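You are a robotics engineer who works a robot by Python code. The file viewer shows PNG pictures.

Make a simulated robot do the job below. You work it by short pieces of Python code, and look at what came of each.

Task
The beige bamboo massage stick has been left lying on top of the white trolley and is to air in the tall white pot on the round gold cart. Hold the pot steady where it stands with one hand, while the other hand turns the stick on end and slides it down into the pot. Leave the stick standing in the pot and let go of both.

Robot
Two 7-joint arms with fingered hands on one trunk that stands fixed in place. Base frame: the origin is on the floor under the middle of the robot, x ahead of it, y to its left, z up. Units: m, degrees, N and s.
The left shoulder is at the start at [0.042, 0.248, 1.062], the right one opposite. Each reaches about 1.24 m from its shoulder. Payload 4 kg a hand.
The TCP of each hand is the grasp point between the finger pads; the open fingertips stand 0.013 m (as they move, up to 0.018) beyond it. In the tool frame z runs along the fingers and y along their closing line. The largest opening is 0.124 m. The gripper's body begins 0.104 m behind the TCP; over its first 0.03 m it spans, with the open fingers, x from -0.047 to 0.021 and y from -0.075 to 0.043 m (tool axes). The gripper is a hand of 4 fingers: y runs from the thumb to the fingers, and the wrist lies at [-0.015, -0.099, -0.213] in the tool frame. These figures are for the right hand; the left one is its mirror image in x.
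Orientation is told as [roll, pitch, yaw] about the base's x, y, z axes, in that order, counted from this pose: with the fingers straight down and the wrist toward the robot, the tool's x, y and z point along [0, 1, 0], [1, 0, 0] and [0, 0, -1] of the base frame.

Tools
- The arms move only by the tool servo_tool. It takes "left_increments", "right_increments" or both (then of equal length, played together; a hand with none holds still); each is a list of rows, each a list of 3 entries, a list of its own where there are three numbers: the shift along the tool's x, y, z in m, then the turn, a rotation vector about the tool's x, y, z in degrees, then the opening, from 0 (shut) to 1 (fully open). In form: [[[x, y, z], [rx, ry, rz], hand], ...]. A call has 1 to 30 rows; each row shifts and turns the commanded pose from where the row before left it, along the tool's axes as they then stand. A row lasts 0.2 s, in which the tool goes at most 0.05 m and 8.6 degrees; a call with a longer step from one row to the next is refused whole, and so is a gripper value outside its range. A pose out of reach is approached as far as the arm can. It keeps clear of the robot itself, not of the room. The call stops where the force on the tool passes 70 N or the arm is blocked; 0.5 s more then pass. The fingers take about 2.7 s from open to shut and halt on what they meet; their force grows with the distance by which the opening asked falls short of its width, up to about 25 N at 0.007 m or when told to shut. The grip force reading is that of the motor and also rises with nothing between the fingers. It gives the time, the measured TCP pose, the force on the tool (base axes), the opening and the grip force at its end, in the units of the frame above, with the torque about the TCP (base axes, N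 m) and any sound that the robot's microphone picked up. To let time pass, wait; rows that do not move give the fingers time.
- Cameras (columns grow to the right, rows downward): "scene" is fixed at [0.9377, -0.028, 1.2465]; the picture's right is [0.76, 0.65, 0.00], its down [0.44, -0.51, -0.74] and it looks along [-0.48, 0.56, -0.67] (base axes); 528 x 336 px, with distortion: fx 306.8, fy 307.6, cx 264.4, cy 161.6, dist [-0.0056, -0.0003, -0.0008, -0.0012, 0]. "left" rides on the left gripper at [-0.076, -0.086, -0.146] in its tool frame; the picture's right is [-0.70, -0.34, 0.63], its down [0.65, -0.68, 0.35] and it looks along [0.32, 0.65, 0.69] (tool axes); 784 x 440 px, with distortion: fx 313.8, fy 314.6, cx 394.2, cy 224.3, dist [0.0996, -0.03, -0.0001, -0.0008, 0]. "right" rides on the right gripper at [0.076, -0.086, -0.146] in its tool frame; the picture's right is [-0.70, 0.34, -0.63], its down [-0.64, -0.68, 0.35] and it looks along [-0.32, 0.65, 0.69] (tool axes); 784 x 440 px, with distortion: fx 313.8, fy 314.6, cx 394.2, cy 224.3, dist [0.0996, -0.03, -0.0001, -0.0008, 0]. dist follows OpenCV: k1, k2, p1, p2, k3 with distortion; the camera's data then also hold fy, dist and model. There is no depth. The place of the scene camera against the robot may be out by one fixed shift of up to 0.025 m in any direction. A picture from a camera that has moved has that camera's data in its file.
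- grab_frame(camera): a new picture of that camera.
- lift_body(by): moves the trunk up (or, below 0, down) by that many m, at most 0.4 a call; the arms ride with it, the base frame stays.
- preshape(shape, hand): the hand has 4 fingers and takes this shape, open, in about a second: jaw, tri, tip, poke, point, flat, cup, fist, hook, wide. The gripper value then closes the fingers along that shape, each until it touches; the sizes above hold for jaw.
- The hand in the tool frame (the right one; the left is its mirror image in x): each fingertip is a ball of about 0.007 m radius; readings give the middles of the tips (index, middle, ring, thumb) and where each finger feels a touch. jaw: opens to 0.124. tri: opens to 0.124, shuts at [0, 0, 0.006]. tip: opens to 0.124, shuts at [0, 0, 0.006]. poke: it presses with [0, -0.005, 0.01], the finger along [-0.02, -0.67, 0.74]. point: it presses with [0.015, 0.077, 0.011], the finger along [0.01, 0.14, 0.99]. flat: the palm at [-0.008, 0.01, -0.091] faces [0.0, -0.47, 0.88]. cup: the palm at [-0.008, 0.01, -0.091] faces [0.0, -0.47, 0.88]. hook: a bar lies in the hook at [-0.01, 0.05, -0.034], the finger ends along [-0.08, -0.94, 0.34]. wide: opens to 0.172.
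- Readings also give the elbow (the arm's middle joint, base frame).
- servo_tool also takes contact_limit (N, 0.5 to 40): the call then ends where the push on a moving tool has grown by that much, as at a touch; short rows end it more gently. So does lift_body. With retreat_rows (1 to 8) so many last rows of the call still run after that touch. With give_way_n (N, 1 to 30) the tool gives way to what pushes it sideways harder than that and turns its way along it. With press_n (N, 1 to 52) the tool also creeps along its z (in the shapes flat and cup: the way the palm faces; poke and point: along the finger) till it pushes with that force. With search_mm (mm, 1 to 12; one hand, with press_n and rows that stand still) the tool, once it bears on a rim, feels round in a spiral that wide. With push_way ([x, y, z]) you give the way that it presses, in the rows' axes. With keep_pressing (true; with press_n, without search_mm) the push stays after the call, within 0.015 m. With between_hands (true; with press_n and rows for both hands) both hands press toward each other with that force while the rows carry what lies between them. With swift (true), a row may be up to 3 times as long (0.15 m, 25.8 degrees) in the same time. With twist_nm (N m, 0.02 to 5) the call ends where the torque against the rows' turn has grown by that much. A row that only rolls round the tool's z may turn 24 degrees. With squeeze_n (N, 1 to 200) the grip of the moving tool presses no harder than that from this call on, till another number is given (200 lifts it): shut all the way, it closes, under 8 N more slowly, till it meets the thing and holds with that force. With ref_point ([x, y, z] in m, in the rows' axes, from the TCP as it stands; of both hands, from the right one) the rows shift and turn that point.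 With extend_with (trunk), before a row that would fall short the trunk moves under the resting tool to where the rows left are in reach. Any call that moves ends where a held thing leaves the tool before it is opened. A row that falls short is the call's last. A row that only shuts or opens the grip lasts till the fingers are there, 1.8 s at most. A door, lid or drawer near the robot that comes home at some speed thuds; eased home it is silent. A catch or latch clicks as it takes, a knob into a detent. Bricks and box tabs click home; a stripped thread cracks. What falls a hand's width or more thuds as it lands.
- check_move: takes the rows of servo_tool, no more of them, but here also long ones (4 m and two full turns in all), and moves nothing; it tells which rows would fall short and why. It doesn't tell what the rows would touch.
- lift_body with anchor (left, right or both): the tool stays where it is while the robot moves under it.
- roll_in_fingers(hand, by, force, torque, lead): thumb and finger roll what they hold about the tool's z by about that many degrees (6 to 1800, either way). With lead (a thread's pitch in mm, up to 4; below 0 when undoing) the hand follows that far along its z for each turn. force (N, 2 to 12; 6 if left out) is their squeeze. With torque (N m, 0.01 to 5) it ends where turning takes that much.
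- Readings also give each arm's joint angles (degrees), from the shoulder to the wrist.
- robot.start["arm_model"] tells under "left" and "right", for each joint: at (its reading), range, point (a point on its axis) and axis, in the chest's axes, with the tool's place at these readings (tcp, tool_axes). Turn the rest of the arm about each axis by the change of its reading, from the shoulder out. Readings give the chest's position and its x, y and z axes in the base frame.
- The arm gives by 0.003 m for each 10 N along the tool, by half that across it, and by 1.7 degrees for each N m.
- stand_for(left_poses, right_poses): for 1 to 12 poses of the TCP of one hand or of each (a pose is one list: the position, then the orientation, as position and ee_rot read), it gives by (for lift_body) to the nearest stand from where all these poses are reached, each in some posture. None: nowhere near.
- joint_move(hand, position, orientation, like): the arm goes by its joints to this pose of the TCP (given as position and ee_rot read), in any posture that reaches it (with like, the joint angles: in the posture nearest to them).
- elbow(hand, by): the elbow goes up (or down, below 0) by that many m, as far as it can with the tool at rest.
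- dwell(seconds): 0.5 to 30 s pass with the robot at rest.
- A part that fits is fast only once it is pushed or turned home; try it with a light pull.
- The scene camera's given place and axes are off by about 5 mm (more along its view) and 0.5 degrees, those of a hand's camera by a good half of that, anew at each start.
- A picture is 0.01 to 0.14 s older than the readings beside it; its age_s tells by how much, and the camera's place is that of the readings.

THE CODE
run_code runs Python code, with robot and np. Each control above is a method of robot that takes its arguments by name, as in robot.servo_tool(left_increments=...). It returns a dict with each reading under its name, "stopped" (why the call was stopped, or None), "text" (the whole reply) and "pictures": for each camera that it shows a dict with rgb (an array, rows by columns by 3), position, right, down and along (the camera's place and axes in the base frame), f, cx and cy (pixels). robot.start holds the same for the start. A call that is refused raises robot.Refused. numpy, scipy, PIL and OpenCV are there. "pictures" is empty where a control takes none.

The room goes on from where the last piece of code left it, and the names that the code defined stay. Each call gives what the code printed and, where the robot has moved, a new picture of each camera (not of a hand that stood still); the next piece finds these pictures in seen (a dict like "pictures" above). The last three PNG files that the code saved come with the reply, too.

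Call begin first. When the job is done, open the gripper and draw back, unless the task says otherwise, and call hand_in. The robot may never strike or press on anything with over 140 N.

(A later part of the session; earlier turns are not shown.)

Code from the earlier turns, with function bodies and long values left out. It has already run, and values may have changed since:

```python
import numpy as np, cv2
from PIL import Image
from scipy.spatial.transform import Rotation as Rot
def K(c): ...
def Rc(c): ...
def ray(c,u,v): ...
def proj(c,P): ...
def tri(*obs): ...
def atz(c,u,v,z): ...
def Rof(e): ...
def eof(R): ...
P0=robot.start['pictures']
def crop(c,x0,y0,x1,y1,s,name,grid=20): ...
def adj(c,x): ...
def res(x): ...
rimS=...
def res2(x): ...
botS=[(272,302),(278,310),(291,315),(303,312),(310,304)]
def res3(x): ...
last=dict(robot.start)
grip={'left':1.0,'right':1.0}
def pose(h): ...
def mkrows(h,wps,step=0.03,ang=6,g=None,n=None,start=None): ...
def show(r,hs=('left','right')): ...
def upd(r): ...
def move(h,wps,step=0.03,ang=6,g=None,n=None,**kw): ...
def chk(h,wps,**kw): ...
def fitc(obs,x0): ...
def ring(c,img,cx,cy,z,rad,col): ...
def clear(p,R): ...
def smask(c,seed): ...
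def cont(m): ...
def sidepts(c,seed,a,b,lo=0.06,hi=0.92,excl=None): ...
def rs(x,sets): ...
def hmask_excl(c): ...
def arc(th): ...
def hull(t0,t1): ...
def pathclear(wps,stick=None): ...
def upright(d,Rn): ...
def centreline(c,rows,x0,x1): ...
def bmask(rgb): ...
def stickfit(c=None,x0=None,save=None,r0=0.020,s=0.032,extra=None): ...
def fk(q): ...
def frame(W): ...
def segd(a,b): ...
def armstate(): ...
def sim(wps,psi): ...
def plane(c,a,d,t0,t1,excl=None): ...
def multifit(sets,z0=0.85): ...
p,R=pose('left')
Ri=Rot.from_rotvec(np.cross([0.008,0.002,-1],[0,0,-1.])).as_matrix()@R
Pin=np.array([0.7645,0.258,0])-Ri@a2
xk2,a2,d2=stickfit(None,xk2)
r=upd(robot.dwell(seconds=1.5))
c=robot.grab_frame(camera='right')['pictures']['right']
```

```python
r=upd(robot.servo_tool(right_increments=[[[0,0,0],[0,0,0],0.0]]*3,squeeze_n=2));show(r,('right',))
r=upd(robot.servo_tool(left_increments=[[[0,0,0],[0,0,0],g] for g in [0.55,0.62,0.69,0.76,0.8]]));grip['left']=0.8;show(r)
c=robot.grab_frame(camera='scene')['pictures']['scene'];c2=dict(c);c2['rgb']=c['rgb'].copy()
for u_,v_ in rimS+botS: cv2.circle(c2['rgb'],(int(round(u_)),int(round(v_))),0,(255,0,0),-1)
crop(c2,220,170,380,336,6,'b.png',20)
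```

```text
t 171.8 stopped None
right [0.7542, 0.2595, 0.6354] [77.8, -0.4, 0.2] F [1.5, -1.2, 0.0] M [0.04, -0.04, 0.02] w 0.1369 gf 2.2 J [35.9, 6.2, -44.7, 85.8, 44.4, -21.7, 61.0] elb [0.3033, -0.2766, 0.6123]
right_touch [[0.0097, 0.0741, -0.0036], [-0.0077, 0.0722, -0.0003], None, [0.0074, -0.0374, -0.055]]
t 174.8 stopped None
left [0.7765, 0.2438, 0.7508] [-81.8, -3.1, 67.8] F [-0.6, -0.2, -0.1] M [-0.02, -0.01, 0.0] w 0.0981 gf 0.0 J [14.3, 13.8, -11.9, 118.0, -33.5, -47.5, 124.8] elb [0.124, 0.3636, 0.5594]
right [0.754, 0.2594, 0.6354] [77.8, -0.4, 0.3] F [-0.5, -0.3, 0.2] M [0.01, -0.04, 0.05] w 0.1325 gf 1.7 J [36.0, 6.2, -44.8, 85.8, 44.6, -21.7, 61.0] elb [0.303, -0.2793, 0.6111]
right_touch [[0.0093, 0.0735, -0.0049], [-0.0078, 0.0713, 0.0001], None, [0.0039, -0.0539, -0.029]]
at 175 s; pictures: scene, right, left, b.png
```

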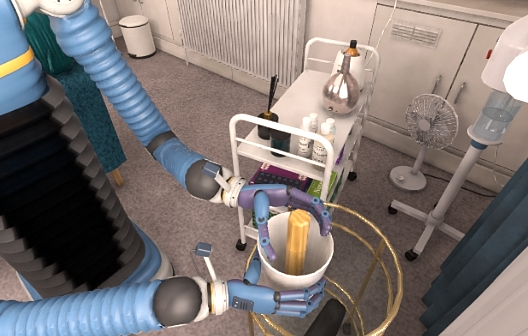

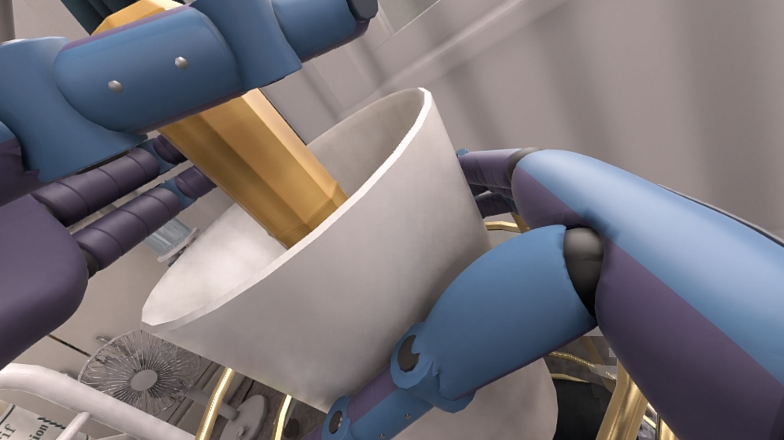

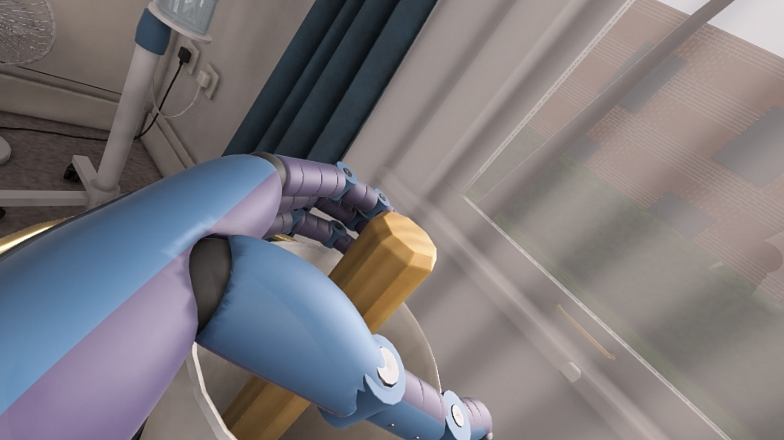

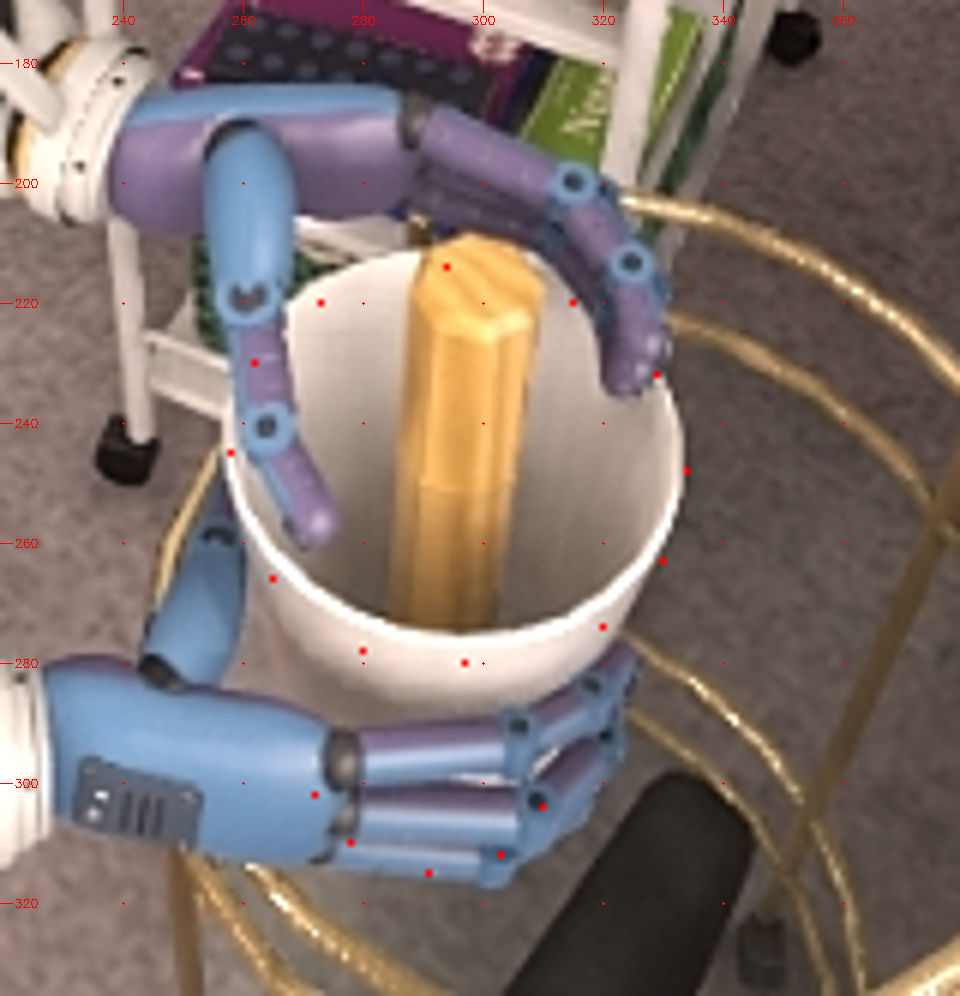

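```python
p,R=pose('left');zb=R[:,2].copy();zb[2]=0;zb/=np.linalg.norm(zb)
r=move('left',[(p+[0,0,0.03]-0.005*zb,None),(p+[0,0,0.09]-0.05*zb,None),(p+[0,0,0.14]-0.09*zb,None)],step=0.01);armstate()
w=last['right_gripper_width'];print(w)
gs=list(np.linspace((w+0.004)/0.172,1.0,7))+[1.0,1.0]
r=upd(robot.servo_tool(right_increments=[[[0,0,0],[0,0,0],float(g)] for g in gs]));grip['right']=1.0;show(r);print(r['right_fingertips'])
```

```text
t 179.1 stopped None
left [0.6941, 0.2779, 0.8904] [-81.8, -3.1, 67.8] F [0.1, -0.2, -0.7] M [0.02, -0.01, -0.02] w 0.0981 gf 0.0 J [15.9, 20.5, -8.2, 136.3, -20.2, -64.5, 115.5] elb [0.1356, 0.4246, 0.5823]
right_touch [[0.0082, 0.0738, -0.0039], [-0.0076, 0.0715, 0.0003], None, [0.0042, -0.0545, -0.0298]]
psi 22.8 axis dist to post/handle 0.156 D 0.441
0.1326
t 183.1 stopped None
left [0.6944, 0.2782, 0.8905] [-81.8, -3.1, 67.8] F [-0.4, -0.1, 0.4] M [0.0, 0.0, 0.01] w 0.0981 gf 0.1 J [15.9, 20.5, -8.2, 136.2, -20.2, -64.4, 115.5] elb [0.1387, 0.4241, 0.5845]
right [0.754, 0.2595, 0.6354] [77.7, -0.3, 0.2] F [-0.5, -0.8, 0.0] M [0.01, -0.02, 0.01] w 0.1703 gf 0.0 J [35.9, 6.2, -44.7, 85.8, 44.4, -21.9, 61.1] elb [0.304, -0.2761, 0.6098]
[[0.0079, 0.0931, -0.0118], [-0.0086, 0.0932, -0.012], [-0.026, 0.0923, -0.0174], [0.0006, -0.091, -0.0141]]
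at 183 s; pictures: scene, right, left
```

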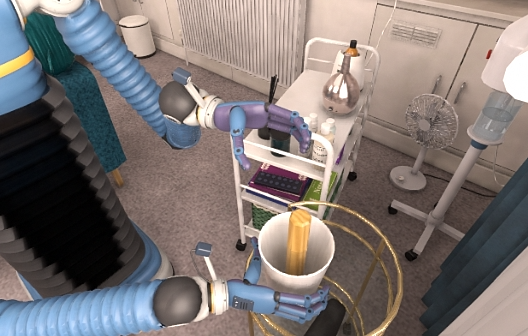

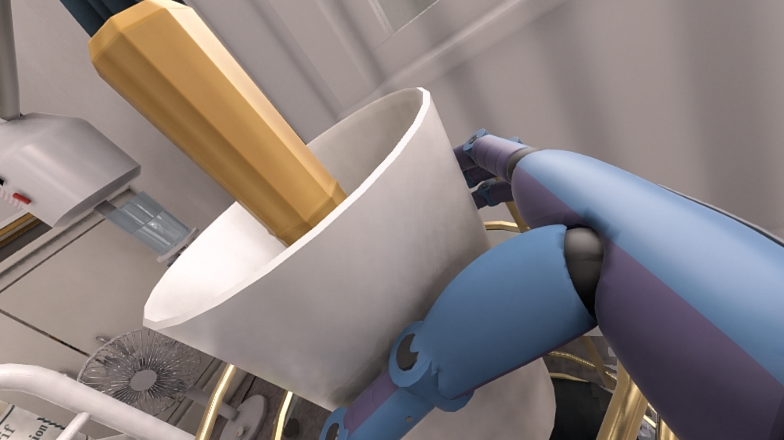

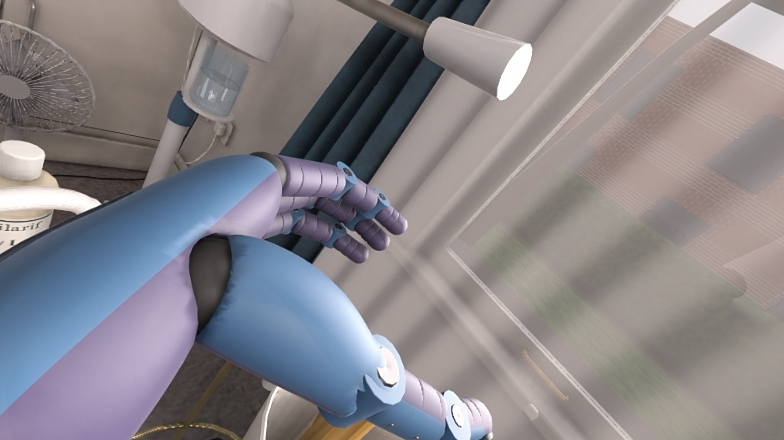

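```python
r=move('right',[([0.757,0.235,0.641],[78,0,0]),([0.759,0.16,0.665],None)],step=0.006,contact_limit=3)
r=move('right',[([0.73,0.03,0.76],[70,0,0])],step=0.02)
r=move('left',[([0.665,0.32,0.92],None)],step=0.012,g=1.0);armstate()
r=upd(robot.dwell(seconds=4));show(r)
Sf=robot.grab_frame(camera='scene')['pictures']['scene']
both=np.hstack([P0['scene']['rgb'][20:336,210:420],Sf['rgb'][20:336,210:420]])
Image.fromarray(both).resize((420*3,316*3),Image.BICUBIC).save('a.png')
crop(Sf,230,180,420,336,6,'b.png',10)
```

```text
t 187.9 stopped None
right [0.7571, 0.1616, 0.6639] [78.0, -0.1, 0.1] F [-0.2, 0.0, 0.3] M [0.0, 0.0, -0.01] w 0.1715 gf 0.0 J [36.3, 15.8, -43.1, 93.4, 52.2, -23.9, 61.0] elb [0.3, -0.3639, 0.6245]
t 190.7 stopped None
right [0.7308, 0.0295, 0.7611] [70.1, 0.1, -0.1] F [0.8, 0.4, 0.1] M [0.02, 0.02, 0.03] w 0.1715 gf 0.0 J [37.3, 28.9, -36.7, 109.6, 52.0, -38.3, 68.6] elb [0.2909, -0.4818, 0.6636]
t 192.1 stopped None
left [0.6654, 0.3187, 0.9192] [-81.8, -3.2, 67.7] F [-0.7, -0.3, 0.2] M [0.02, 0.01, 0.0] w 0.1228 gf 0.0 J [14.3, 25.1, -2.4, 140.4, -13.0, -66.6, 114.7] elb [0.1219, 0.4679, 0.5956]
psi 26.8 axis dist to post/handle 0.143 D 0.408
t 196.1 stopped None
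left [0.6656, 0.3184, 0.9192] [-81.9, -3.2, 67.8] F [-0.1, -0.1, -0.2] M [0.0, -0.02, 0.0] w 0.1228 gf 0.1 J [14.4, 25.0, -2.5, 140.3, -13.1, -66.6, 114.7] elb [0.1219, 0.4679, 0.5956]
right [0.7308, 0.0297, 0.761] [70.1, 0.1, -0.1] F [0.0, -0.8, 0.7] M [-0.02, -0.03, -0.03] w 0.1715 gf 0.0 J [37.3, 28.9, -36.7, 109.6, 52.0, -38.4, 68.6] elb [0.2896, -0.4804, 0.6654]
at 196 s; pictures: scene, right, left, a.png, b.png
```

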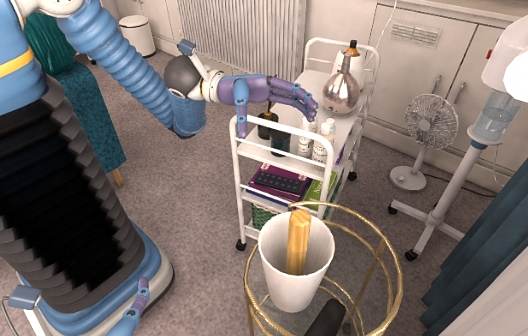

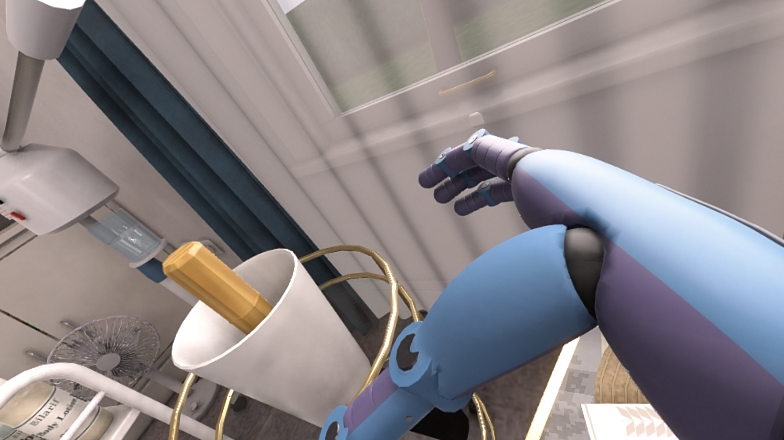

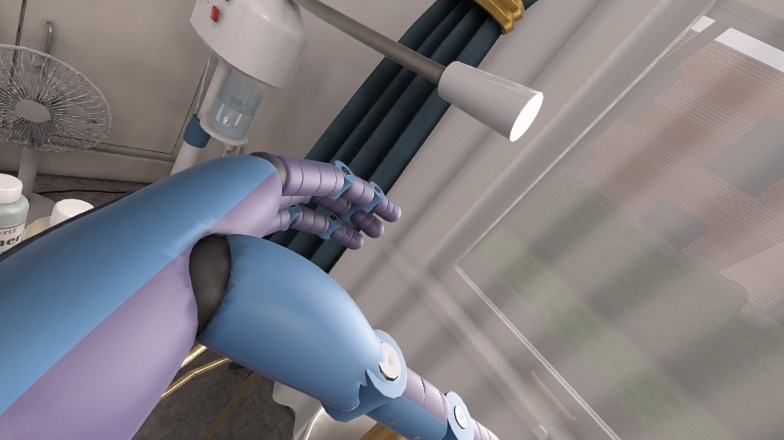

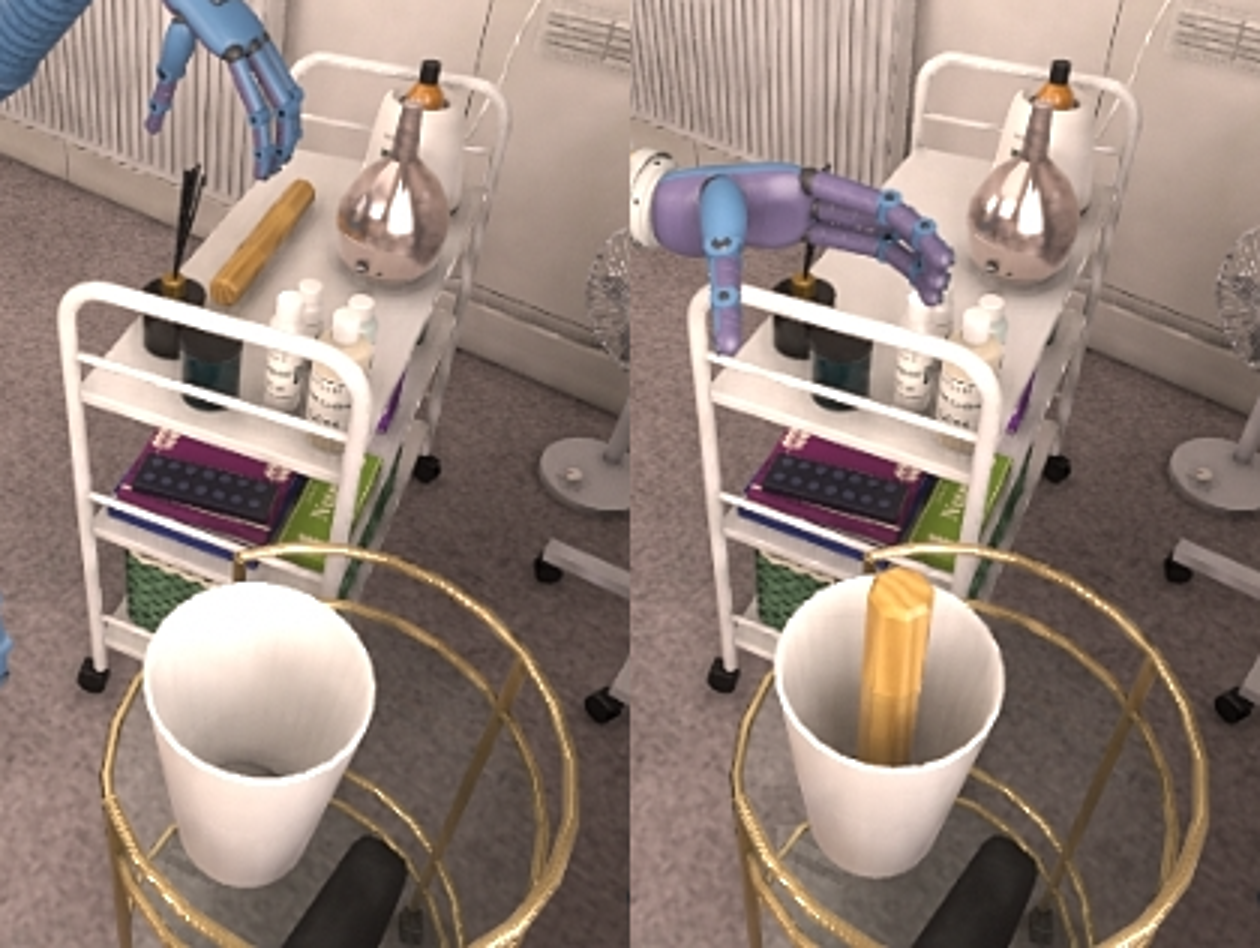

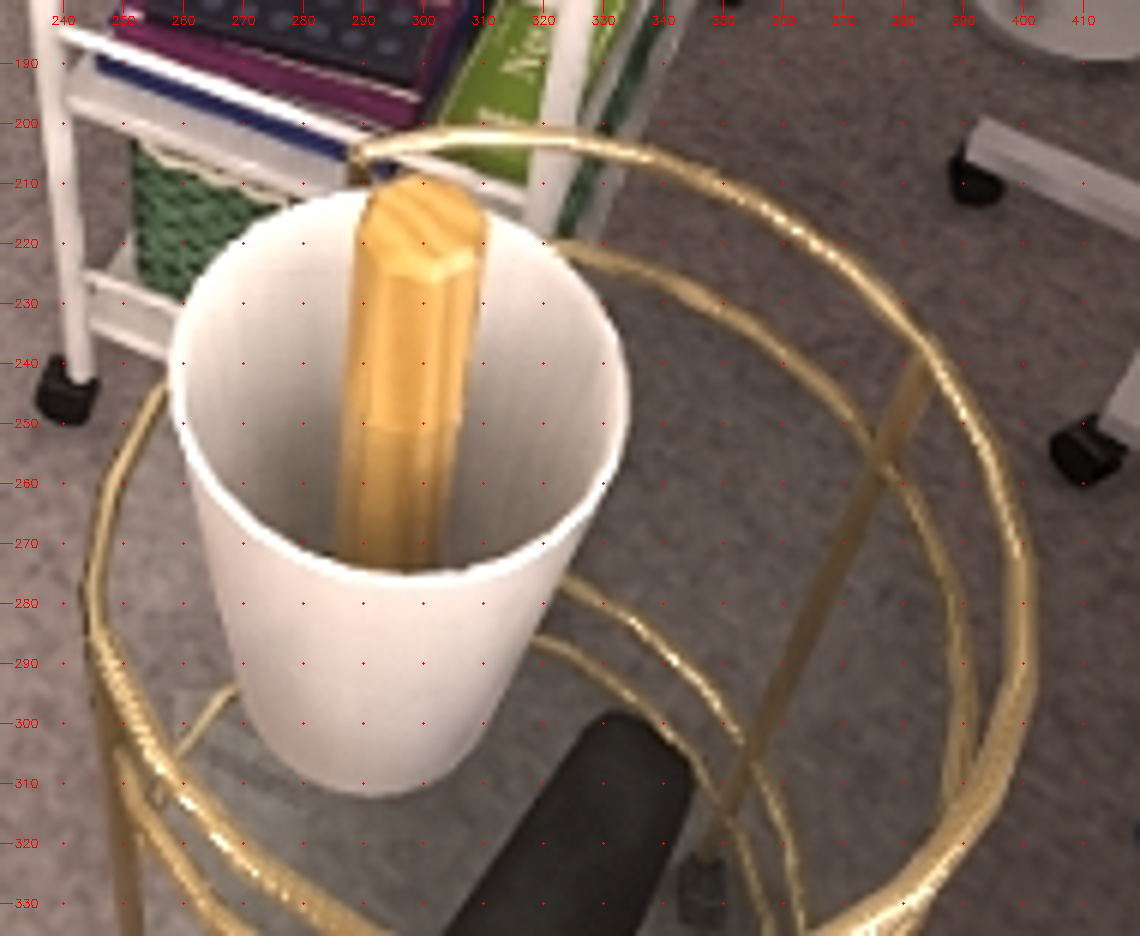

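Request:
hand_in()

```text
Handed in.
```

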